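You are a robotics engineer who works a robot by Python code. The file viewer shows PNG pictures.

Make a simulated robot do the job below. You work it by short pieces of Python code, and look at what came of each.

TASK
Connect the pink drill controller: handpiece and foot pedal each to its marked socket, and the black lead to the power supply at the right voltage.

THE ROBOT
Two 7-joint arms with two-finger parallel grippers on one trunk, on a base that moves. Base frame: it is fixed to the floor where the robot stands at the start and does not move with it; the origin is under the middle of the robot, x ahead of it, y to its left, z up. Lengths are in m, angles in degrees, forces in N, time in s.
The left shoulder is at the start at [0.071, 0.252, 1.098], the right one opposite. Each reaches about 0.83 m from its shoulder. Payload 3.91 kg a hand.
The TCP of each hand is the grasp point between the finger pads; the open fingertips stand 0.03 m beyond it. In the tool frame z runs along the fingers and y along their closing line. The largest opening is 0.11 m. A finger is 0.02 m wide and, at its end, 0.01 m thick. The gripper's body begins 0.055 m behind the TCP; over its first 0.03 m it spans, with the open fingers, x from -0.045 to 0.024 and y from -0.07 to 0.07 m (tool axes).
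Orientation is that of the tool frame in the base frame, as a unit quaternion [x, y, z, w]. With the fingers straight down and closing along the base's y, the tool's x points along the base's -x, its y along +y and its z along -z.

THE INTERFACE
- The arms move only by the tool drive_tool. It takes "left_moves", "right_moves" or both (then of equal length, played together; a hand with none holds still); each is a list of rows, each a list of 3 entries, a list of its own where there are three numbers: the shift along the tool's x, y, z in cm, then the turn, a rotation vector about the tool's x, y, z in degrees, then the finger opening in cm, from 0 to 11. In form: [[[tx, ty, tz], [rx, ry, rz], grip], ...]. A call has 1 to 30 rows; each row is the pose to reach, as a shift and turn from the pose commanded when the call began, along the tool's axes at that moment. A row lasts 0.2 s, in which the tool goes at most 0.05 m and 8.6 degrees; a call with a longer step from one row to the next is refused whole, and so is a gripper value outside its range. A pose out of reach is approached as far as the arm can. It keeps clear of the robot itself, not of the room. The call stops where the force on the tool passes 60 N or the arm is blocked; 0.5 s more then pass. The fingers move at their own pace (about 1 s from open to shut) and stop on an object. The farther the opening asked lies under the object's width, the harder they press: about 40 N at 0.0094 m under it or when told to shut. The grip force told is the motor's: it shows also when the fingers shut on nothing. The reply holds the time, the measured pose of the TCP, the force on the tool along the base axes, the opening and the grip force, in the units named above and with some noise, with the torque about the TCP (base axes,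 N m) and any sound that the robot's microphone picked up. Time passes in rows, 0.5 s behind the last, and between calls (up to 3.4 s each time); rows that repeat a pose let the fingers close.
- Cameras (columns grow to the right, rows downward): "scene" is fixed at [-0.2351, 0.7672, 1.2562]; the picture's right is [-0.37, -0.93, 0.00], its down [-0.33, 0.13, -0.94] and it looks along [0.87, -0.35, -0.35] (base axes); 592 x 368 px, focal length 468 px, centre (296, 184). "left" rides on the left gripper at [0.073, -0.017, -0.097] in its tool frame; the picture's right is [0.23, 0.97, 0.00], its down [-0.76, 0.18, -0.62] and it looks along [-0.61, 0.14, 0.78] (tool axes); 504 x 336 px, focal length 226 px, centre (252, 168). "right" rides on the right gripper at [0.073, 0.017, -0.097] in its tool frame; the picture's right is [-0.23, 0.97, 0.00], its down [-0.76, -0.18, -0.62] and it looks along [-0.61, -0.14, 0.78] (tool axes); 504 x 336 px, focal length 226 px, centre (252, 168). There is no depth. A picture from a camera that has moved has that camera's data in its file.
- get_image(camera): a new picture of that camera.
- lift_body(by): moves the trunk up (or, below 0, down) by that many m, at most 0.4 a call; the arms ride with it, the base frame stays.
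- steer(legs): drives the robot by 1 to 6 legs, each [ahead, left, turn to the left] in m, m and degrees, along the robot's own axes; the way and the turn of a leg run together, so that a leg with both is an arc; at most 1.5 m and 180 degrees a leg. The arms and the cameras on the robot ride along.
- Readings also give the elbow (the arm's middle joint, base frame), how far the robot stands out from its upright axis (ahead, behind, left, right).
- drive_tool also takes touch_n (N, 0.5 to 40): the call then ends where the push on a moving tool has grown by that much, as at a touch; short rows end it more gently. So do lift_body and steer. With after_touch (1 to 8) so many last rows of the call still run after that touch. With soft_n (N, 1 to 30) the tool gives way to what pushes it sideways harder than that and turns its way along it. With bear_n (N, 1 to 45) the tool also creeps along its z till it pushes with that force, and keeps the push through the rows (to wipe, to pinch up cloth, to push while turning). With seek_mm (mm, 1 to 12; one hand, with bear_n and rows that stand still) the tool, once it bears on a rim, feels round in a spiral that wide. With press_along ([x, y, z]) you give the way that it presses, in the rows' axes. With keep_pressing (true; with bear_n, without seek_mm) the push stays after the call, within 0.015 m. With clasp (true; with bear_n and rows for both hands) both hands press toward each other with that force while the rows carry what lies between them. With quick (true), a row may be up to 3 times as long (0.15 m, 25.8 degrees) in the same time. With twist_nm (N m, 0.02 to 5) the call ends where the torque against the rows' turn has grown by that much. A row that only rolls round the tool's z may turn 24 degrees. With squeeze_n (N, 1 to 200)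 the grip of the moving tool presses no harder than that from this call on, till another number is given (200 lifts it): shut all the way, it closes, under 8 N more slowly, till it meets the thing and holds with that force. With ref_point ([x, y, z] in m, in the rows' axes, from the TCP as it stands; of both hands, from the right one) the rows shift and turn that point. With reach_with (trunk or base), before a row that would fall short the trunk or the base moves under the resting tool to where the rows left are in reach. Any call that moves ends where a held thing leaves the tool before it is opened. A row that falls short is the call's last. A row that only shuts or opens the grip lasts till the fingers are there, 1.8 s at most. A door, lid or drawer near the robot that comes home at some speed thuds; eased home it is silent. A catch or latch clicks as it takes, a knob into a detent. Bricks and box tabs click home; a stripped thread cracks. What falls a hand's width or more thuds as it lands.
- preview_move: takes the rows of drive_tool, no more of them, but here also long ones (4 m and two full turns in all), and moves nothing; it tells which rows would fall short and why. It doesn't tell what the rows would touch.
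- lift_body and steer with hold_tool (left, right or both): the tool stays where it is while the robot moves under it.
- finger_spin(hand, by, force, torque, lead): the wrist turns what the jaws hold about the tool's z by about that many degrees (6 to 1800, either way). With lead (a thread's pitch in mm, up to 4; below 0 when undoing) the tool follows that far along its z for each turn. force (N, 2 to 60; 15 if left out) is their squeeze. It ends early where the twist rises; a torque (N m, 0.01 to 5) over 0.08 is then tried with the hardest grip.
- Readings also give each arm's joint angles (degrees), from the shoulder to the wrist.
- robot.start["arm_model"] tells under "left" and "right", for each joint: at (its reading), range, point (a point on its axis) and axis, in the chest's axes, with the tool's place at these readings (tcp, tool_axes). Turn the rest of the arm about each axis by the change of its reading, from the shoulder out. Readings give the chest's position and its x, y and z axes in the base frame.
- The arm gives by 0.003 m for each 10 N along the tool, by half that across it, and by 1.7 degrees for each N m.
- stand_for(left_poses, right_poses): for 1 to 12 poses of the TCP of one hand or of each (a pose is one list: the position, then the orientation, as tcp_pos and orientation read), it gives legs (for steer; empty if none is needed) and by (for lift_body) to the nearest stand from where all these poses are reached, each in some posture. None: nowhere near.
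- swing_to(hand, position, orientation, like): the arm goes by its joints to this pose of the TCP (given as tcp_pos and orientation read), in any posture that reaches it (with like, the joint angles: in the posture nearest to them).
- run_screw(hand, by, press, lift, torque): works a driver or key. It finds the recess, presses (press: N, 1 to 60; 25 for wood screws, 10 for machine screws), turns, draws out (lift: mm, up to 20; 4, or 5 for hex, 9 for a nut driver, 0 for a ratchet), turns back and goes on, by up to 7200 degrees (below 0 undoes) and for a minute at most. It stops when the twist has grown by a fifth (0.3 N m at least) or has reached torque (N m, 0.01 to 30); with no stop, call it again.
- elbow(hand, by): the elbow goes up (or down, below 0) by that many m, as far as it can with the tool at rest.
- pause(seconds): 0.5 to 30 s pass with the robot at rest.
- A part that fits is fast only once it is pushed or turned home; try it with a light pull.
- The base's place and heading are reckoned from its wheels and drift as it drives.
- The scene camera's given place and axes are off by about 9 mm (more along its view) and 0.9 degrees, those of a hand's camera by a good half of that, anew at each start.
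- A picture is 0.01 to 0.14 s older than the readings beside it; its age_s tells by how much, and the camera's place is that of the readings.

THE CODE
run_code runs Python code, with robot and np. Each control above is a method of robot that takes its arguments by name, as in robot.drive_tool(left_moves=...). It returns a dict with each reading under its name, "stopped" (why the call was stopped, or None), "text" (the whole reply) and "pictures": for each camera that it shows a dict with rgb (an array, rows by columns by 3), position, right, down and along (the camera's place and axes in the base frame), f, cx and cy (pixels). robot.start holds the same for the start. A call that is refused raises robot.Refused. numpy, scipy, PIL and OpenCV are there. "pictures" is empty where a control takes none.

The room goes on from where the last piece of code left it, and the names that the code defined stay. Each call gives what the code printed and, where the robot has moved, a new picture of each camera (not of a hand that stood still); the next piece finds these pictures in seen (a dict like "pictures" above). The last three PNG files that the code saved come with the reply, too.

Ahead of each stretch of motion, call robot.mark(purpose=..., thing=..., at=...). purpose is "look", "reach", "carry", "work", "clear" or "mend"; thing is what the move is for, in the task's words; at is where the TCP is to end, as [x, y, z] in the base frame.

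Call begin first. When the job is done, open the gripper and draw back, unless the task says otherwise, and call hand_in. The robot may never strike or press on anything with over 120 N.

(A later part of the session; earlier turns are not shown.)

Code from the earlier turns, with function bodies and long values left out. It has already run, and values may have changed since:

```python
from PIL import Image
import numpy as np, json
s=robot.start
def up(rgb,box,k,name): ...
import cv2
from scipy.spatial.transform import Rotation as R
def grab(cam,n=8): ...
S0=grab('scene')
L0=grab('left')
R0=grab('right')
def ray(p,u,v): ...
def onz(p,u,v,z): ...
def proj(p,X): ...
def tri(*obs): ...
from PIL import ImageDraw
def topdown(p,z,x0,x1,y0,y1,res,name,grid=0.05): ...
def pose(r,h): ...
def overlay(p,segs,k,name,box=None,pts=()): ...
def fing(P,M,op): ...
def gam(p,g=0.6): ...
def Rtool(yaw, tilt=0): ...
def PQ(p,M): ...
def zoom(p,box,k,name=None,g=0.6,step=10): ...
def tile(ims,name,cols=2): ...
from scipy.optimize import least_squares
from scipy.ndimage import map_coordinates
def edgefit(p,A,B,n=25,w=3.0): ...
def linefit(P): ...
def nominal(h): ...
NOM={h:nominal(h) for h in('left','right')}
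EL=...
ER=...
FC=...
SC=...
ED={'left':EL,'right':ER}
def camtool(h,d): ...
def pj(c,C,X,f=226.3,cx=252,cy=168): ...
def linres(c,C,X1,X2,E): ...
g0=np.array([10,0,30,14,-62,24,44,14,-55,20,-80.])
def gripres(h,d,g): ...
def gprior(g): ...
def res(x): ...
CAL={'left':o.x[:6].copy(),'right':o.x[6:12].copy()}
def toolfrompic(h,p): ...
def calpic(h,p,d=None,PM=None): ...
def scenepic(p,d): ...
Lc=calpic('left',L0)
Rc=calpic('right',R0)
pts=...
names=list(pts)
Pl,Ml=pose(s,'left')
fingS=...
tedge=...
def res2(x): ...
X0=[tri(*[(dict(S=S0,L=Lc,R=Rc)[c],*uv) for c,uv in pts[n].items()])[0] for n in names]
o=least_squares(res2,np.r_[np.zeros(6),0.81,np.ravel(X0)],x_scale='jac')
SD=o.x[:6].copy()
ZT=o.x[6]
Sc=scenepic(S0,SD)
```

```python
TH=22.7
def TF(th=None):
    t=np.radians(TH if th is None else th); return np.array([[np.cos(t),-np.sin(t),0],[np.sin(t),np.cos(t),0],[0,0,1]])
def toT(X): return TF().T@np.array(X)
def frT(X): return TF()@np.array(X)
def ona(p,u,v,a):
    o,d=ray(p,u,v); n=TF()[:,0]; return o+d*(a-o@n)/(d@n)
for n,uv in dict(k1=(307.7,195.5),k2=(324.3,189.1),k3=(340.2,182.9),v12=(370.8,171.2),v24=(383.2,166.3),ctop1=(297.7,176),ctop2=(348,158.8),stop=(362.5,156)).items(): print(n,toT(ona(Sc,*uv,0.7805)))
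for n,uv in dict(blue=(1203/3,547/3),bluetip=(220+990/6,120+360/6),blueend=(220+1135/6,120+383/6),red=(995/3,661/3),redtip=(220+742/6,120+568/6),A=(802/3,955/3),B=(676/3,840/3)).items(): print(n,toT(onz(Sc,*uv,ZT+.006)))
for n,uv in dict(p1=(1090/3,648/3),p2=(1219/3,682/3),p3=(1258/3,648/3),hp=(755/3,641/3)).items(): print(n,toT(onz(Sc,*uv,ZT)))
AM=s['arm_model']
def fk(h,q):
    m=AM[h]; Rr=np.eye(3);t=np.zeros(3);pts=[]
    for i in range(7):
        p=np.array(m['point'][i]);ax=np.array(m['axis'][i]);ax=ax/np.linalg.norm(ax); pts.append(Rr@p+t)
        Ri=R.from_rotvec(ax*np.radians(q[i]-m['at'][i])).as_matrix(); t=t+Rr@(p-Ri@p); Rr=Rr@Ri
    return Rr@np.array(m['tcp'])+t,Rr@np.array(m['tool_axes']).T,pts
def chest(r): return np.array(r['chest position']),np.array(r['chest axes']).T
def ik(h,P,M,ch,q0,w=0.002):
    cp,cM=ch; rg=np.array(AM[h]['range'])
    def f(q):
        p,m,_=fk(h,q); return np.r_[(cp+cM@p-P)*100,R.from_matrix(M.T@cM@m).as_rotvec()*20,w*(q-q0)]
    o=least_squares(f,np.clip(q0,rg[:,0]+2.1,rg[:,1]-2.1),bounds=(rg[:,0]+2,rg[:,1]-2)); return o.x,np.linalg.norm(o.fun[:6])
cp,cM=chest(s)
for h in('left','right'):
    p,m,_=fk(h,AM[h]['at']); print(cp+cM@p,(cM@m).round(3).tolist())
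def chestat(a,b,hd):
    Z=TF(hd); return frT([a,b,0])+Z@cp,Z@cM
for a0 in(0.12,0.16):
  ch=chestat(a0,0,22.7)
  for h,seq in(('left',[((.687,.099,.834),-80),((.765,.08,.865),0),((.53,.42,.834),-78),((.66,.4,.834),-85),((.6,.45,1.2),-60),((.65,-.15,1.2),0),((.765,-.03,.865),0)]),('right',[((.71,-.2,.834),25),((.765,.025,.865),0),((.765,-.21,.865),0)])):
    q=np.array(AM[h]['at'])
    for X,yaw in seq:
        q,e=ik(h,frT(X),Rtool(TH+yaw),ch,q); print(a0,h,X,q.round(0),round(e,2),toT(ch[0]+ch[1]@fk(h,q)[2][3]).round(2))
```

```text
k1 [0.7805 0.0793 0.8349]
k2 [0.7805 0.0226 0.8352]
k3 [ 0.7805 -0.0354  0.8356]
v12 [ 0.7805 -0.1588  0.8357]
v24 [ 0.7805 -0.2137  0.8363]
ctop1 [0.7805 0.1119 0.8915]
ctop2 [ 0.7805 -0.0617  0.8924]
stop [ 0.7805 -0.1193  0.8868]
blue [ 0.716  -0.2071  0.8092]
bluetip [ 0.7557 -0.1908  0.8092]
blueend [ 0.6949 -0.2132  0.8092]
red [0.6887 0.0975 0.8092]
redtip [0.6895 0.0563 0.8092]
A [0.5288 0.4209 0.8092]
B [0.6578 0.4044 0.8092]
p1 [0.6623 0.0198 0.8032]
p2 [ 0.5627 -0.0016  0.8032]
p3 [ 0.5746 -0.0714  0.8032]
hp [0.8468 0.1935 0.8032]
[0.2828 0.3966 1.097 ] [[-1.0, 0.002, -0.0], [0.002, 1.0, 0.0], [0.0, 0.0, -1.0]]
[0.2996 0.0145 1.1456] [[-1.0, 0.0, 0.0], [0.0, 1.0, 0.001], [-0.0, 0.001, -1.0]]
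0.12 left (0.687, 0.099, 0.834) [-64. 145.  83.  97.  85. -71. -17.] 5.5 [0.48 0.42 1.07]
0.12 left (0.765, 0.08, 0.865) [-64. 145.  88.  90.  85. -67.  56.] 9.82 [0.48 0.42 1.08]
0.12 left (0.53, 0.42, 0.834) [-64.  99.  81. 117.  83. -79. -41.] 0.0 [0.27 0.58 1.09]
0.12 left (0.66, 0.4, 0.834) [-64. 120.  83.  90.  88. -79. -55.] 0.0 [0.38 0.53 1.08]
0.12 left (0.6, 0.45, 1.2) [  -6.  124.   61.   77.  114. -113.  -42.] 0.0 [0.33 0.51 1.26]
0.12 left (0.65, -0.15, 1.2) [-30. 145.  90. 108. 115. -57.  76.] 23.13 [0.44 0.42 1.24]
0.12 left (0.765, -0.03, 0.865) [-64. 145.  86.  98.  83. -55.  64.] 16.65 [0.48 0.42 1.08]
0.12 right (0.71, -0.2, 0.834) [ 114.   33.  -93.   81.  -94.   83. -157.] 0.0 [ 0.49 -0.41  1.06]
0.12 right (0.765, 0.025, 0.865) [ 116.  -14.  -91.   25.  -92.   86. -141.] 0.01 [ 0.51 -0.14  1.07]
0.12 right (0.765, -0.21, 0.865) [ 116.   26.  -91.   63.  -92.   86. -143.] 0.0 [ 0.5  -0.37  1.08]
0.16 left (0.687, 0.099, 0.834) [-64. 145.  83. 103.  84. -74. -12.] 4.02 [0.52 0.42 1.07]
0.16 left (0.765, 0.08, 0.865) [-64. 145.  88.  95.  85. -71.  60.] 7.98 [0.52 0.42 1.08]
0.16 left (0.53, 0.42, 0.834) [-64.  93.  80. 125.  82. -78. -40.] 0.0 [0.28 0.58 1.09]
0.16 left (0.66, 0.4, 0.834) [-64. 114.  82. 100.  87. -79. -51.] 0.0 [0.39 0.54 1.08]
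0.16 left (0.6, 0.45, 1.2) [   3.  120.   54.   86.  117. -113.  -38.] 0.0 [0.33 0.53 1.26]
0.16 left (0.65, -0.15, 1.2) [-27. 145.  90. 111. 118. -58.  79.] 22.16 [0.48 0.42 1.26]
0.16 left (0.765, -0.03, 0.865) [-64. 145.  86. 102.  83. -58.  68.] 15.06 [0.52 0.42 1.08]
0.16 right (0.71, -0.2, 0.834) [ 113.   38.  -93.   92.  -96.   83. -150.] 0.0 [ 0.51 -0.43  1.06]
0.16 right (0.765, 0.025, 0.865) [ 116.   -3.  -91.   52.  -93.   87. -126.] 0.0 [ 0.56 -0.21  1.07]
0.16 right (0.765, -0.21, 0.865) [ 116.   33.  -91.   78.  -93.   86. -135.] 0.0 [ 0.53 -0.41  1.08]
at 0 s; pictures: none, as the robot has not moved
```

```python
ch=chestat(0.17,0,22.7)
q=np.array([116,30,-91,80,88,-80,0.])
sol={}
for X,yaw,tilt in [((.687,.11,.96),-80,0),((.687,.099,.834),-80,0),((.765,.08,.865),0,0),((.53,.42,.834),-78,0),((.66,.4,.834),-85,0),((.6,.45,1.2),-60,0),((.6,.45,1.15),-60,45),((.65,-.1,1.2),-30,0),((.65,-.18,1.15),-30,45),((.765,-.035,.865),0,0),((.765,-.035,.865),0,10)]:
    q,e=ik('left',frT(X),Rtool(TH+yaw,tilt),ch,q); sol[X]=q; print(X,q.round(0),round(e,2),toT(ch[0]+ch[1]@fk('left',q)[2][3]).round(2))
qa=np.array(AM['left']['at']);qb=sol[(.687,.11,.96)]
for t in np.linspace(0,1,11):
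    p,m,pp=fk('left',qa+(qb-qa)*t); print(toT(ch[0]+ch[1]@p).round(2),(TF().T@ch[1]@m[:,2]).round(2),toT(ch[0]+ch[1]@pp[3]).round(2))
```

```text
(0.687, 0.11, 0.96) [125.  29. -89.  97.  95. -94. -11.] 0.0 [0.55 0.38 1.13]
(0.687, 0.099, 0.834) [114.  26. -95.  95.  84. -83. -11.] 0.0 [0.55 0.37 1.07]
(0.765, 0.08, 0.865) [116.  16. -92.  72.  88. -86.  56.] 0.0 [0.57 0.32 1.08]
(0.53, 0.42, 0.834) [112.  89. -97. 127.  81. -79. -39.] 0.0 [0.28 0.58 1.09]
(0.66, 0.4, 0.834) [114.  68. -95. 102.  85. -80. -50.] 0.0 [0.39 0.55 1.08]
(0.6, 0.45, 1.2) [ 168.   68. -103.   92.  110. -113.  -32.] 3.48 [0.35 0.55 1.21]
(0.6, 0.45, 1.15) [ 166.   89. -104.   98.  128.  -89.  -40.] 0.0 [0.27 0.58 1.12]
(0.65, -0.1, 1.2) [ 164.  -14. -108.   46.  140. -101.   28.] 0.0 [0.48 0.14 1.31]
(0.65, -0.18, 1.15) [ 168.   -7. -106.   88.   97.  -53.   71.] 0.0 [0.47 0.18 1.34]
(0.765, -0.035, 0.865) [ 127.   -6. -115.   54.  112.  -74.   55.] 0.0 [0.57 0.19 1.13]
(0.765, -0.035, 0.865) [ 131.   -3. -119.   66.  104.  -65.   65.] 0.0 [0.57 0.21 1.15]
[0.45 0.4  1.1 ] [-0.  0. -1.] [0.18 0.54 1.26]
[0.48 0.41 1.08] [ 0.04 -0.14 -0.99] [0.19 0.56 1.21]
[0.5  0.41 1.06] [ 0.05 -0.26 -0.96] [0.22 0.58 1.16]
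[0.53 0.39 1.03] [ 0.05 -0.35 -0.94] [0.26 0.59 1.12]
[0.56 0.37 1.01] [ 0.02 -0.41 -0.91] [0.3  0.58 1.09]
[0.6  0.33 0.99] [-0.02 -0.44 -0.9 ] [0.35 0.57 1.07]
[0.62 0.29 0.98] [-0.06 -0.42 -0.9 ] [0.4  0.54 1.06]
[0.65 0.24 0.97] [-0.1  -0.37 -0.93] [0.45 0.51 1.06]
[0.66 0.19 0.96] [-0.1  -0.28 -0.96] [0.49 0.48 1.08]
[0.68 0.15 0.96] [-0.07 -0.15 -0.99] [0.52 0.43 1.1 ]
[0.69 0.11 0.96] [-0. -0. -1.] [0.55 0.38 1.13]
at 0 s; pictures: none, as the robot has not moved
```

```python
LOG=[]
def show(r):
    print('stopped:',r['stopped'])
    print(r['text'])
def upd(r):
    global last
    last=r; LOG.append({k:v for k,v in r.items() if k!='pictures'}); return r
robot.mark(purpose='reach',thing='handpiece plug (drive up to the table)',at=[float(x) for x in frT([.687,.10,.95])])
r=upd(robot.steer(legs=[[0.168,0.04,22.4]])); show(r)
```

```text
stopped: None
time: 1.9
left_tcp_pos: [0.2677, 0.5442, 1.0959]
left_orientation: [-0.192, 0.981, 0.0, 0.0]
left_force: [0.9, -0.3, 0.4]
left_wrist_torque: [-0.02, 0.03, 0.0]
left_opening: 0.1099
left_grip_force: 0.1
left_joint angles: [61.0, 121.0, -5.9, 131.6, 128.3, -92.0, 31.9]
left_elbow: [-0.0406, 0.5733, 1.2582]
right_tcp_pos: [0.4258, 0.1977, 1.1452]
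right_orientation: [-0.193, 0.981, 0.001, 0.0]
right_force: [0.4, 0.7, 0.4]
right_wrist_torque: [-0.03, 0.0, -0.01]
right_opening: 0.1101
right_grip_force: 0.1
right_joint angles: [140.7, 6.7, -64.7, 108.5, -60.3, 107.5, -68.8]
right_elbow: [0.6061, -0.0275, 1.229]
trunk travel left (down, up): [-0.363, 0.152]
robot x, y, heading: [0.1578, 0.068, 21.9]
stands out: [0.454, 0.303, 0.62, 0.334]
chest position: [0.2063, 0.0915, 1.1082]
chest axes: [[0.8024, 0.3275, -0.4989], [-0.378, 0.9258, -0.0002], [0.4618, 0.1887, 0.8667]]
at 2 s; pictures: scene, right, left
```

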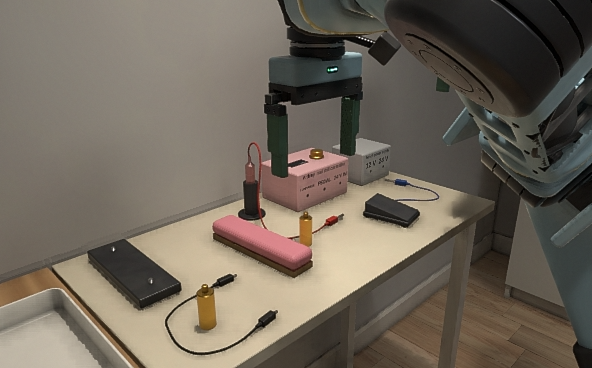

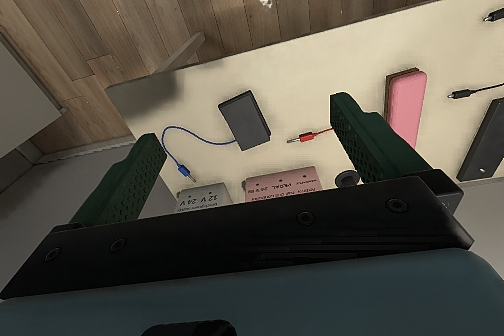

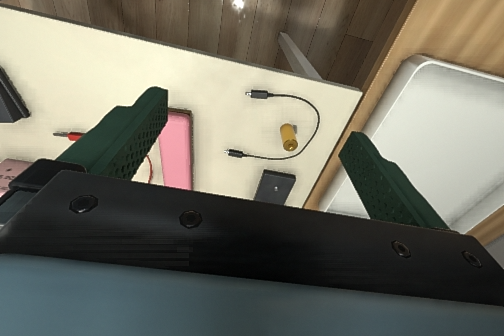

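```python
L1=grab('left');R1=grab('right');S1=grab('scene')
for h,p in(('left',L1),('right',R1)): print(toolfrompic(h,p)[0],pose(last,h)[0])
L1c=calpic('left',L1);R1c=calpic('right',R1)
def topT(p,z,a0,a1,b0,b1,res,name=None,grid=0.05,g=0.8):
    q=dict(gam(p,g)); T=TF().T
    for k in('position','right','down','along'): q[k]=T@p[k]
    topdown(q,z,a0,a1,b0,b1,res,name or 'tmp.jpg',grid); return Image.open(name or 'tmp.jpg').copy()
def frontT(p,a,b0,b1,z0,z1,res,name=None,g=0.8,grid=0.01):
    W=int((b1-b0)/res);H=int((z1-z0)/res)
    B,Z=np.meshgrid(b1-(np.arange(W)+.5)*res,z1-(np.arange(H)+.5)*res); P=np.stack([np.full_like(B,a),B,Z],-1)@TF().T-p['position']
    al=P@p['along']; u=p['cx']+p['f']*(P@p['right'])/al-0.5; v=p['cy']+p['f']*(P@p['down'])/al-0.5
    im=Image.fromarray(cv2.remap(gam(p,g)['rgb'],u.astype(np.float32),v.astype(np.float32),cv2.INTER_CUBIC));d=ImageDraw.Draw(im)
    for b in np.arange(np.ceil(b0/grid)*grid,b1,grid): d.line([((b1-b)/res,0),((b1-b)/res,8)],fill=(255,255,0)); d.text(((b1-b)/res+2,8),'%.0f'%(b*1000),fill=(255,255,0))
    for z in np.arange(np.ceil(z0/grid)*grid,z1,grid): d.line([(0,(z1-z)/res),(8,(z1-z)/res)],fill=(255,255,0)); d.text((10,(z1-z)/res-4),'%.0f'%(z*1000),fill=(255,255,0))
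    if name: im.save(name)
    return im
topT(R1c,ZT+.006,0.48,0.9,-0.3,0.3,0.0004,'a.png')
frontT(R1c,0.7805,-0.26,0.13,0.79,0.91,0.00025,'b.png')
topT(L1c,ZT+.006,0.48,0.9,0.0,0.6,0.0004,'c.png')
```

```text
[0.2685 0.545  1.0967] [0.2677 0.5442 1.0959]
[0.4274 0.1983 1.1456] [0.4258 0.1977 1.1452]
at 2 s; pictures: a.png, b.png, c.png
```

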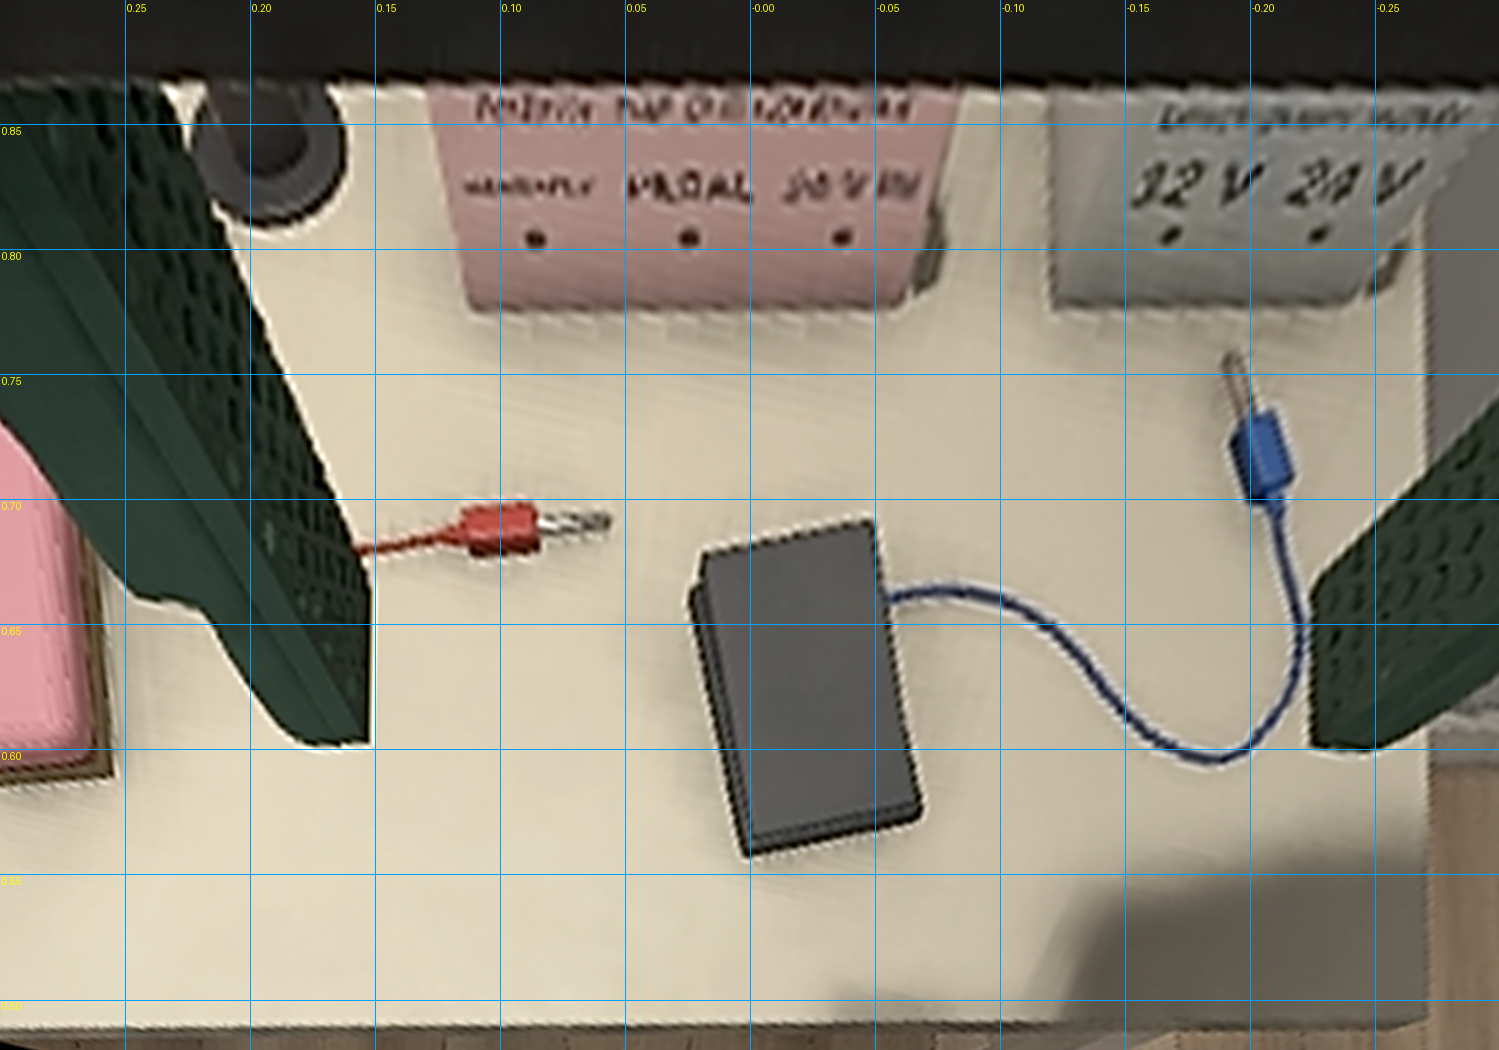

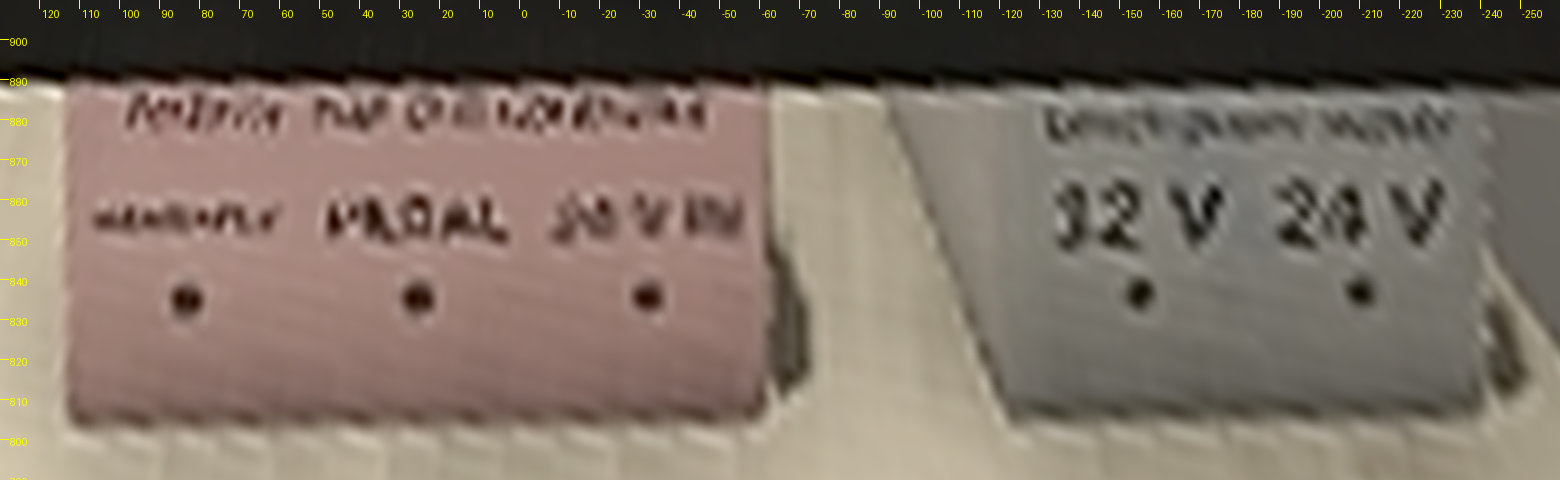

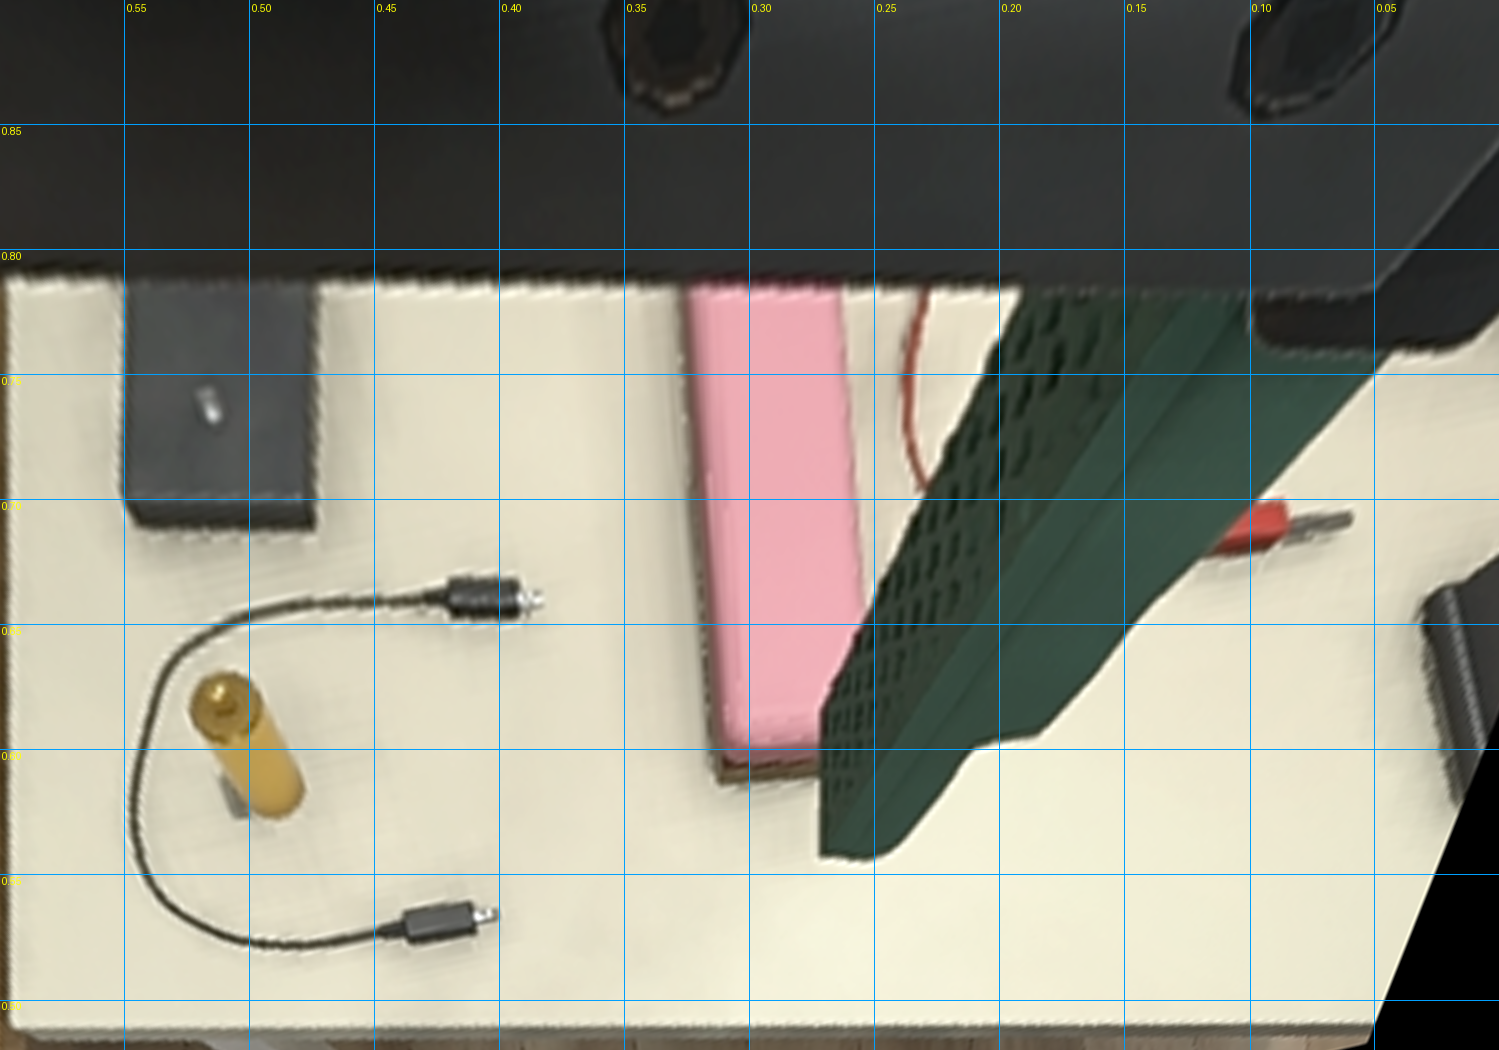

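```python
from scipy.spatial.transform import Slerp
from scipy.interpolate import PchipInterpolator
CMD={}
def now(h):
    p=robot.get_image(camera=h)['pictures'][h]; return toolfrompic(h,p)
def sync(h): CMD[h]=now(h); return CMD[h]
def torows(h,poses,grips):
    P0,M0=CMD[h]; return [[[float(x) for x in M0.T@(P-P0)*100],[float(x) for x in np.degrees(R.from_matrix(M0.T@M).as_rotvec())],float(g)] for (P,M),g in zip(poses,grips)]
def path(h,wps,n=None,vmax=0.04,wmax=7.5,ease=True):
    # smooth path through waypoints [(P,M),..] from the commanded pose
    W=[CMD[h]]+list(wps); Ps=np.array([w[0] for w in W]); Rs=R.from_matrix([w[1] for w in W])
    c=np.array([max(np.linalg.norm(Ps[i+1]-Ps[i])/vmax,np.degrees((Rs[i].inv()*Rs[i+1]).magnitude())/wmax,1e-3) for i in range(len(W)-1)])
    t=np.r_[0,np.cumsum(c)]; sp=PchipInterpolator(t,Ps); sl=Slerp(t,Rs)
    n=n or max(2,int(np.ceil(t[-1]*1.3+0.5)))
    u=np.arange(1,n+1)/n
    if ease:
        k=0.22; v=1/(1-k); u=np.where(u<k,v*u*u/(2*k),np.where(u>1-k,1-v*(1-u)**2/(2*k),v*(u-k/2)))
    u=np.clip(u*t[-1],0,t[-1]); return [(sp(x),sl(x).as_matrix()) for x in u]
def brief(r,hs=('left','right')):
    print('t',r['time'],'stopped:',r['stopped'])
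    for h in hs:
        P,M=now(h); e=R.from_matrix(Rtool(TH).T@M).as_rotvec(degrees=True)
        print(h,'T',toT(P),'rv',e.round(2),'F(T)',toT(r[h+'_force']).round(1),'tq(T)',toT(r[h+'_wrist_torque']).round(2),'op',r[h+'_opening'],'gf',r[h+'_grip_force'],'q',r[h+'_joint angles'], 'dCmd(mm)',(toT(P-CMD[h][0])*1000).round(1) if h in CMD else '')
    known=('time:','left_','right_','trunk travel','robot x','stands out','chest ')
    for l in r['text'].split('\n'):
        if not l.startswith(known): print('  >',l)
def drive(moves,**kw):
    # moves: {hand:(poses,grips)}
    args={}
    for h,(poses,g) in moves.items():
        g=[g]*len(poses) if np.isscalar(g) else g
        args[h+'_moves']=torows(h,poses,g)
    r=upd(robot.drive_tool(**args,**kw))
    for h,(poses,g) in moves.items():
        if r['stopped'] or any(k in kw for k in('bear_n','soft_n')): sync(h)
        else: CMD[h]=poses[-1]
    brief(r,list(moves)); return r
def prev(moves):
    return robot.preview_move(**{h+'_moves':torows(h,p,[g]*len(p) if np.isscalar(g) else g) for h,(p,g) in moves.items()})['text']
def W(a,b,z,yaw=0,tilt=0): return frT([a,b,z]),Rtool(TH+yaw,tilt)
def mark(purpose,thing,P): robot.mark(purpose=purpose,thing=thing,at=[float(x) for x in P])
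sync('left');sync('right')
tgt=W(0.665,-0.215,0.96,19)
pr=path('right',[tgt]); print(len(pr),prev({'right':(pr,5)}))
mark('reach','foot pedal plug',tgt[0])
r=drive({'right':(pr,list(np.linspace(11,5,len(pr))))})
```

```text
13 every row is in reach
t 5.0 stopped: None
right T [ 0.6643 -0.2173  0.9595] rv [ -0.14   0.01 -18.98] F(T) [0.9 0.3 0. ] tq(T) [ 0.    0.   -0.02] op 0.0498 gf 0.1 q [120.3, 46.2, -82.3, 107.4, -87.0, 97.5, -137.8] dCmd(mm) [-0.7 -2.3 -0.5]
  > right joints allow a turn about the tool's z of: [310.0, -30.0]
at 5 s; pictures: scene, right
```

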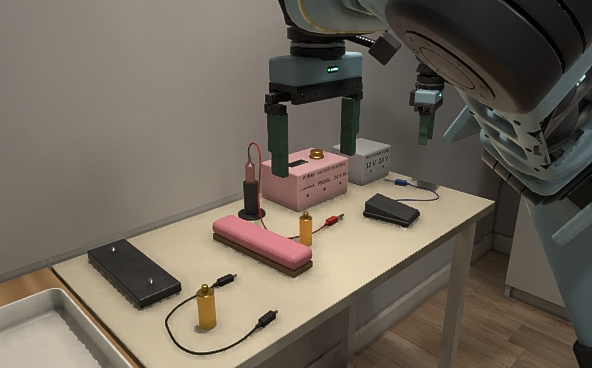

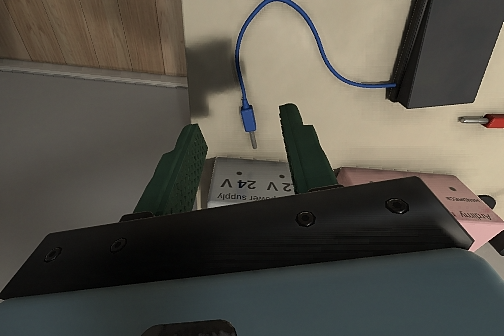

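```python
R2=grab('right');R2c=calpic('right',R2)
tgt=W(0.688,0.115,0.945,-84)
ch=chest(last)
q,e=ik('left',*tgt,ch,np.array([125,29,-89,97,95,-94,-11.])); print(q,e)
mark('reach','handpiece plug',tgt[0])
pq=PQ(*tgt)
r=upd(robot.swing_to(hand='left',position=pq[:3],orientation=pq[3:],like=[float(x) for x in q]))
CMD['left']=tgt; brief(r)
L2=grab('left');L2c=calpic('left',L2)
topT(L2c,ZT+.006,0.62,0.8,0.0,0.24,0.0002,'a.png',grid=0.02)
topT(R2c,ZT+.006,0.62,0.8,-0.28,-0.04,0.0002,'b.png',grid=0.02)
```

```text
[123.6133  29.3715 -89.2799  97.7878  93.7115 -92.1443 -15.0262] 6.265238916887112e-05
Traceback (most recent call last):
  File "code15", line 8, in <module>
    r=upd(robot.swing_to(hand='left',position=pq[:3],orientation=pq[3:],like=[float(x) for x in q]))
          ~~~~~~~~~~~~~~^^^^^^^^^^^^^^^^^^^^^^^^^^^^^^^^^^^^^^^^^^^^^^^^^^^^^^^^^^^^^^^^^^^^^^^^^^^
Refused: it found no way there; nothing moved
at 5 s; pictures: scene
```

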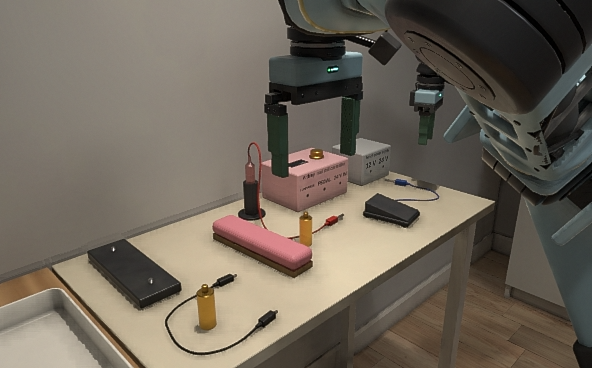

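```python
sync('left')
pl=path('left',[tgt]); print(len(pl),prev({'left':(pl,4.5)}))
for extra in (W(0.688,0.10,0.834,-84),W(0.765,0.083,0.862,0),W(0.765,-0.033,0.862,0)):
    print(prev({'left':(pl+[extra],4.5)}))
topT(R2c,ZT+.006,0.62,0.8,-0.28,-0.04,0.0002,'b.png',grid=0.02)
```

```text
15 left hand would fall short: row 13, 14, 15 (row 13: joint 2 at its end (1 is at the shoulder); short by 0.005 m and 1.0 degrees; another posture of the arm reaches the last pose; with reach_with the robot looks for a place from which the rows are in reach)
left hand would fall short: row 13, 14, 15, 16 (row 13: joint 2 at its end (1 is at the shoulder); short by 0.005 m and 1.0 degrees; another posture of the arm reaches the last pose; with reach_with the robot looks for a place from which the rows are in reach)
left hand would fall short: row 13, 14, 15, 16 (row 13: joint 2 at its end (1 is at the shoulder); short by 0.005 m and 1.0 degrees; another posture of the arm reaches the last pose; with reach_with the robot looks for a place from which the rows are in reach)
left hand would fall short: row 13, 14, 15, 16 (row 13: joint 2 at its end (1 is at the shoulder); short by 0.005 m and 1.0 degrees; another posture of the arm reaches the last pose; with reach_with the robot looks for a place from which the rows are in reach)
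at 5 s; pictures: scene, b.png
```

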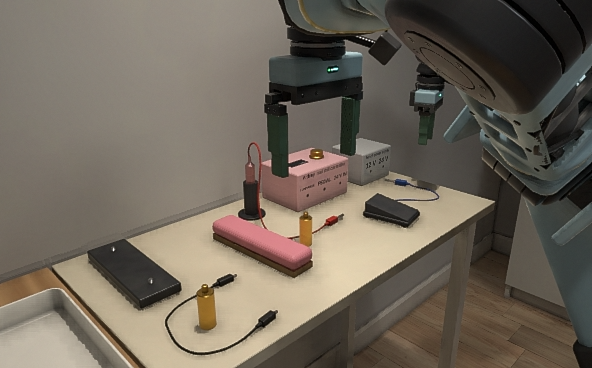

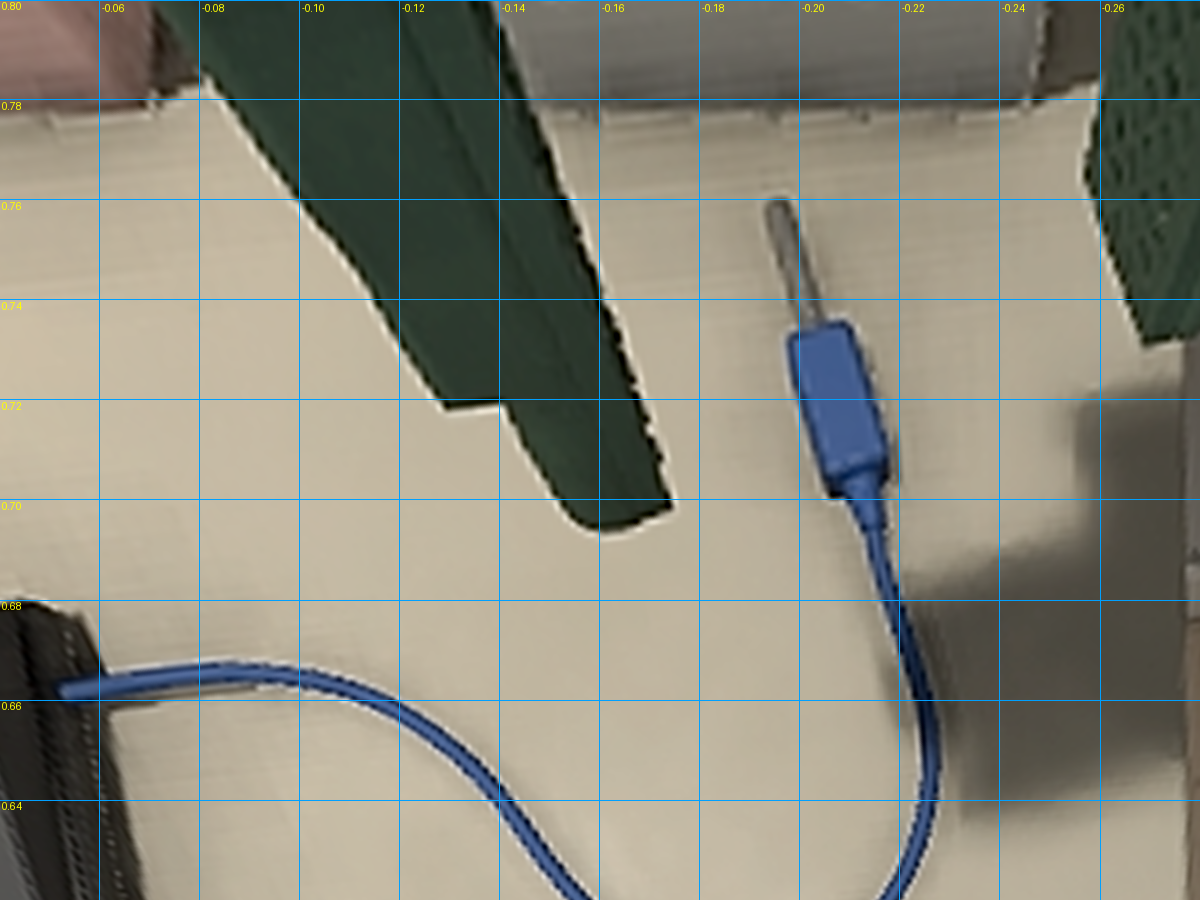

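```python
done=False
for cand in [(0.68,0.125,0.975,-84),(0.67,0.14,1.0,-84),(0.65,0.17,1.03,-75),(0.62,0.22,1.04,-60)]:
    tgt=W(*cand)
    q,e=ik('left',*tgt,ch,np.array([125,29,-89,97,95,-94,-11.])); print(cand,q.round(0),round(e,3))
    mark('reach','handpiece plug',tgt[0]); pq=PQ(*tgt)
    try:
        r=upd(robot.swing_to(hand='left',position=pq[:3],orientation=pq[3:],like=[float(x) for x in q])); done=True; break
    except robot.Refused as ex: print(ex)
if done:
    CMD['left']=tgt; brief(r)
    L2=grab('left');L2c=calpic('left',L2)
    topT(L2c,ZT+.006,0.62,0.8,0.0,0.24,0.0002,'a.png',grid=0.02)
```

```text
(0.68, 0.125, 0.975, -84) [126.  31. -88. 100.  96. -95. -15.] 0.0
t 9.5 stopped: None
left T [0.6799 0.1257 0.974 ] rv [-0.14  0.07 84.06] F(T) [ 1.  -0.5 -0.2] tq(T) [0.03 0.02 0.01] op 0.1099 gf 0.1 q [124.1, 31.0, -83.9, 99.7, 94.8, -97.6, -14.6] dCmd(mm) [-0.1  0.7 -1. ]
right T [ 0.6644 -0.2171  0.9596] rv [ -0.11  -0.03 -18.95] F(T) [-0.1 -0.5  0.2] tq(T) [0.   0.03 0.02] op 0.0498 gf 0.0 q [120.8, 46.2, -82.0, 107.5, -86.7, 97.9, -137.6] dCmd(mm) [-0.6 -2.1 -0.4]
at 9 s; pictures: scene, left, a.png
```

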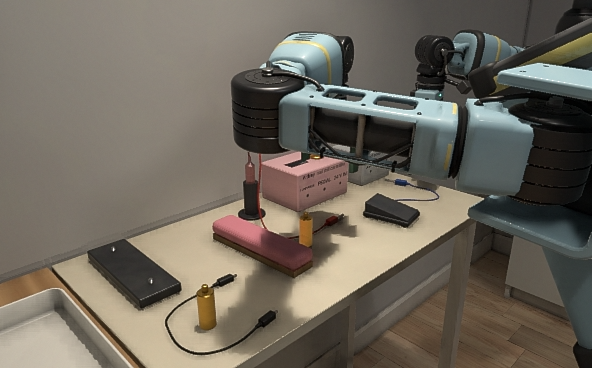

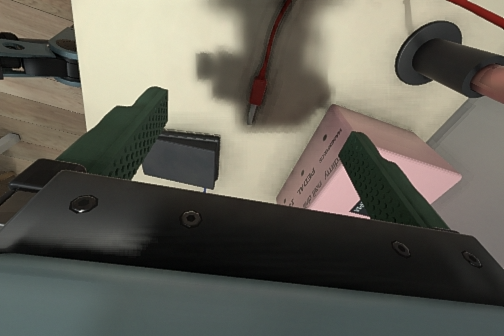

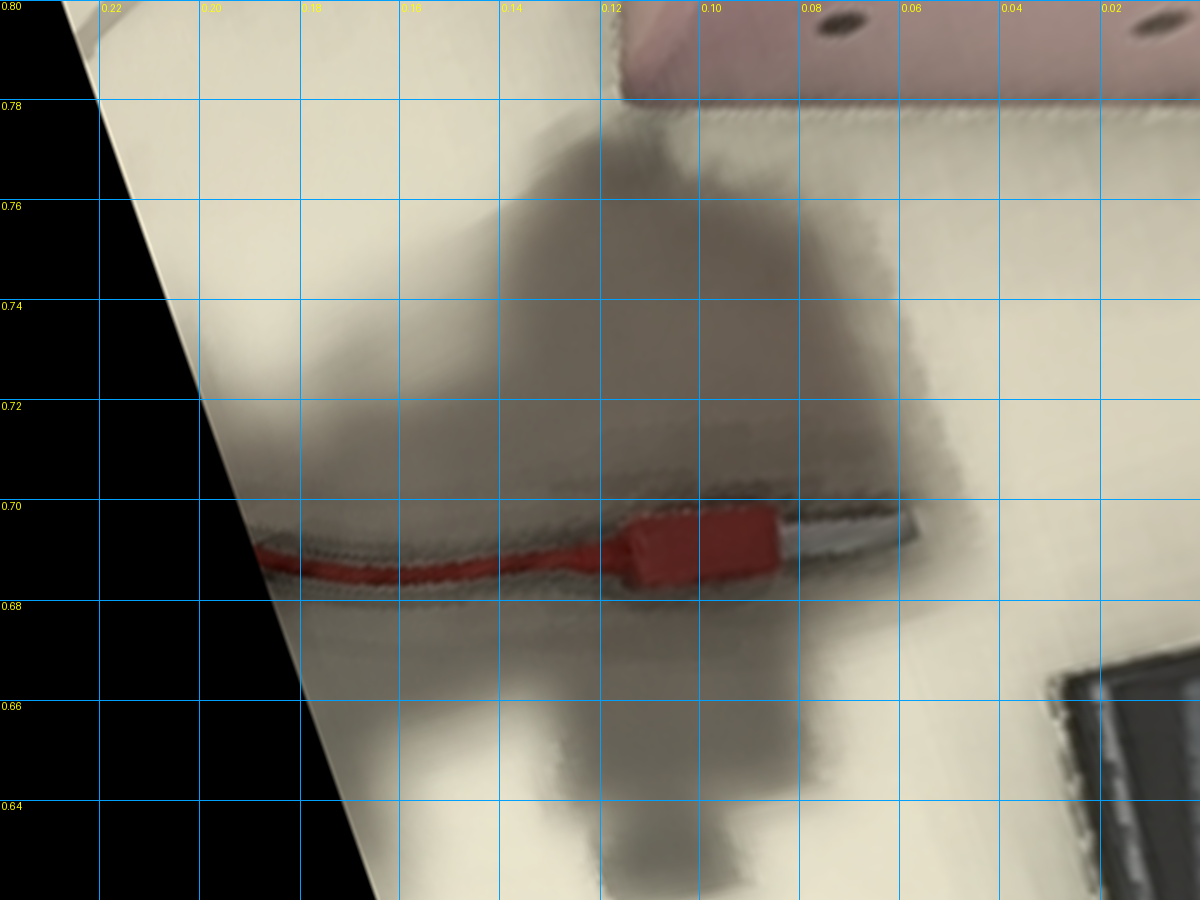

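```python
tgt=W(0.6905,0.1005,0.875,-84)
pl=path('left',[tgt],n=6)
mark('reach','handpiece plug',W(0.6905,0.1005,0.835)[0])
r=drive({'left':(pl,list(np.linspace(9.5,3.6,len(pl))))})
L3=grab('left');L3c=calpic('left',L3)
topT(L3c,ZT+.006,0.65,0.74,0.03,0.15,0.0001,'a.png',grid=0.01,g=0.6)
zoom(L3,(170,60,330,220),7,'b.png')
```

```text
t 11.0 stopped: None
left T [0.6917 0.1024 0.8759] rv [-0.16 -0.25 84.19] F(T) [ 0.5  0.1 -0.8] tq(T) [ 0.01 -0.   -0.03] op 0.0359 gf 0.0 q [115.6, 27.1, -89.3, 96.2, 85.8, -88.9, -14.6] dCmd(mm) [1.2 1.9 0.9]
  > left joints allow a turn about the tool's z of: [150.0, -190.0]
at 11 s; pictures: scene, left, a.png, b.png
```

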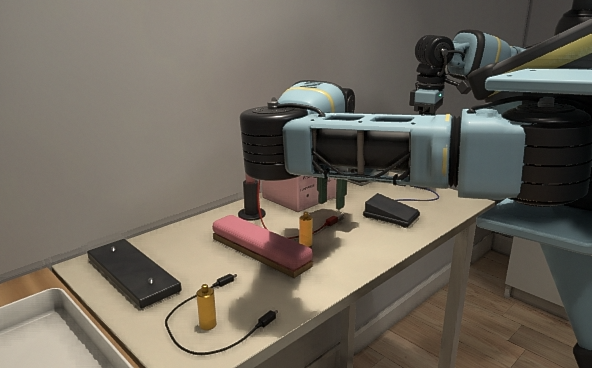

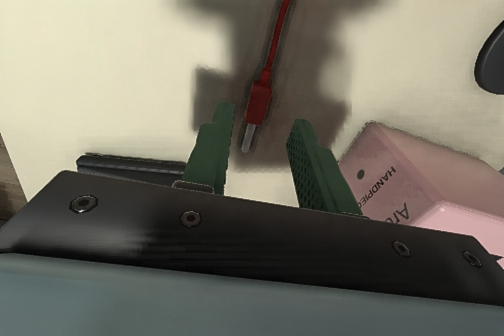

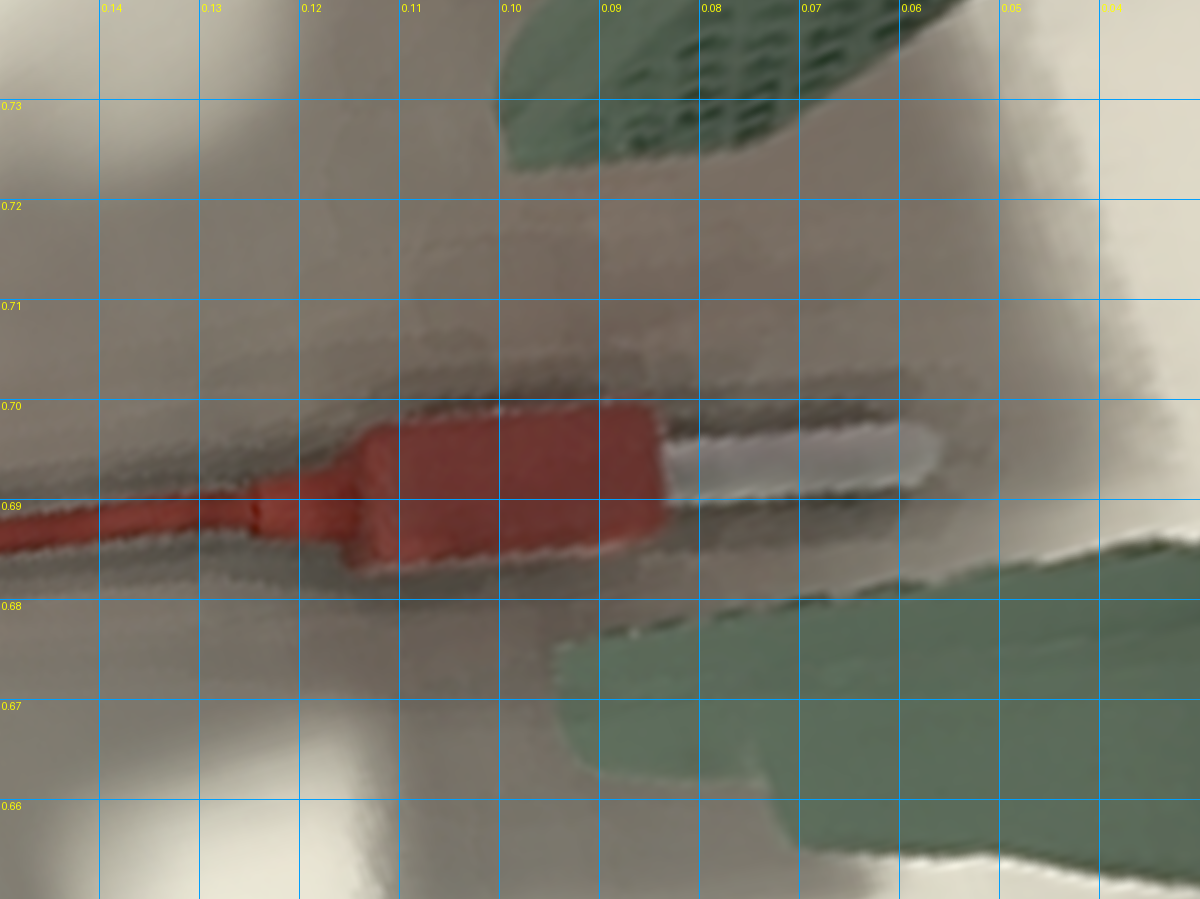

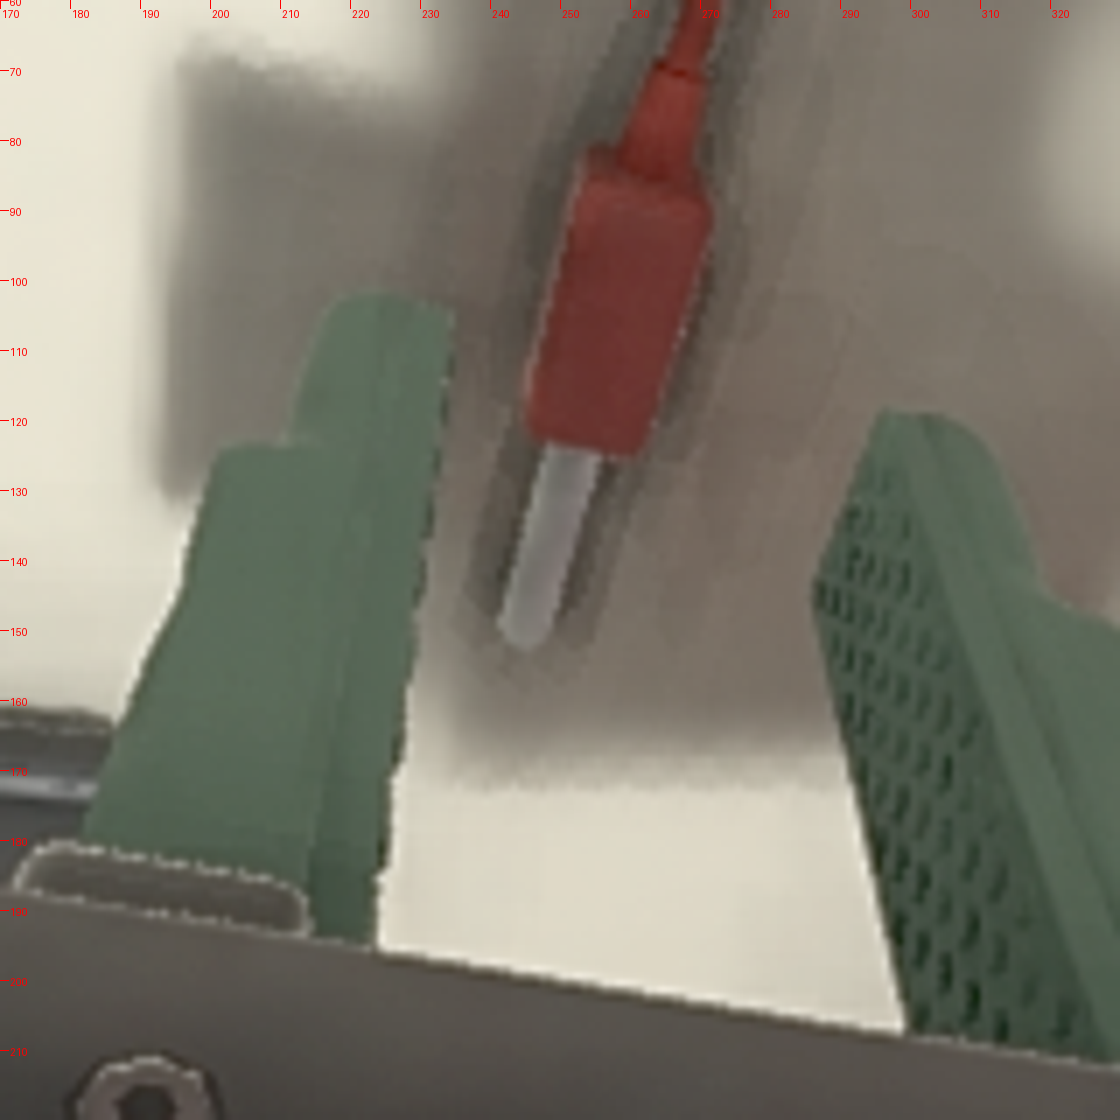

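```python
def blob(p,X,rad=0.007,n=None,dbg=False):
    # dark-spot centroid on the front plane around X (rectified patch)
    res=0.0002; k=int(rad/res); T=TF()
    g=np.arange(-k,k+1)*res; B,Z=np.meshgrid(g,g)
    X=np.array(X,float)
    for it in range(3):
        P=X+B[...,None]*T[:,1]+Z[...,None]*T[:,2]-p['position']; al=P@p['along']
        u=p['cx']+p['f']*(P@p['right'])/al; v=p['cy']+p['f']*(P@p['down'])/al
        I=map_coordinates(p['rgb'].astype(float).mean(2),[v-.5,u-.5],order=1); rr=np.hypot(B,Z)
        bg=np.median(I[(rr>rad*.8)&(rr<rad)]); lo=I[rr<rad].min()
        w=np.clip((bg-I)/(bg-lo)-0.3,0,0.4)*(rr<rad); X=X+T[:,1]*(w*B).sum()/w.sum()+T[:,2]*(w*Z).sum()/w.sum()
    return proj(p,X),toT(X),2*np.sqrt((w/0.4).sum()*res*res/np.pi)
K={'k1':(0.7805,0.0835,0.8355),'k2':(0.7805,0.0253,0.8355),'k3':(0.7805,-0.0323,0.8355),'v12':(0.7805,-0.155,0.8355),'v24':(0.7805,-0.21,0.8355)}
PIC=dict(R1=R1c,R2=R2c,L2=L2c,L3=L3c,L1=L1c)
OBS={}
for k,vs in dict(k1=['R1','R2','L2','L3'],k2=['R1','L2'],k3=['R1','L2','R2'],v12=['R1','R2'],v24=['R1','R2']).items():
    for v in vs:
        uv,X,d=blob(PIC[v],frT(K[k]),0.008); print(k,v,uv,X,round(d,4)); OBS[k,v]=uv
tile([frontT(PIC[v],0.7805,-0.26,0.13,0.79,0.9,0.00025) for v in('R2','L2','L3')],'a.png',1)
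tile([zoom(L2,(230,70,290,140),10),zoom(R1,(275,115,335,165),10),zoom(R2,(444,95,504,145),10),zoom(L1,(40,110,100,160),10)],'b.png')
```

```text
k1 R1 [304.5477 176.301 ] [0.7805 0.0833 0.8346] 0.0069
k1 R2 [452.6463 188.9964] [0.7805 0.0797 0.8356] 0.0077
k1 L2 [324.9135 137.6207] [0.7805 0.0835 0.8356] 0.0072
k1 L3 [360.7186 174.4868] [0.7805 0.0837 0.8367] 0.0076
k2 R1 [280.6109 180.631 ] [0.7805 0.0254 0.8354] 0.0068
k2 L2 [302.5874 172.9348] [0.7805 0.0263 0.8358] 0.0075
k3 R1 [257.5161 184.661 ] [ 0.7805 -0.0321  0.8356] 0.006
k3 L2 [283.2612 207.1958] [ 0.7805 -0.0378  0.8418] 0.0045
k3 R2 [380.3567 182.4473] [ 0.7805 -0.0235  0.8336] 0.0046
v12 R1 [210.1716 193.0224] [ 0.7805 -0.1551  0.8365] 0.0063
v12 R2 [281.94   176.4837] [ 0.7805 -0.1583  0.837 ] 0.0063
v24 R1 [189.8195 196.6135] [ 0.7805 -0.2102  0.8368] 0.0057
v24 R2 [239.3738 173.4029] [ 0.7805 -0.2133  0.8374] 0.0064
at 11 s; pictures: a.png, b.png
```

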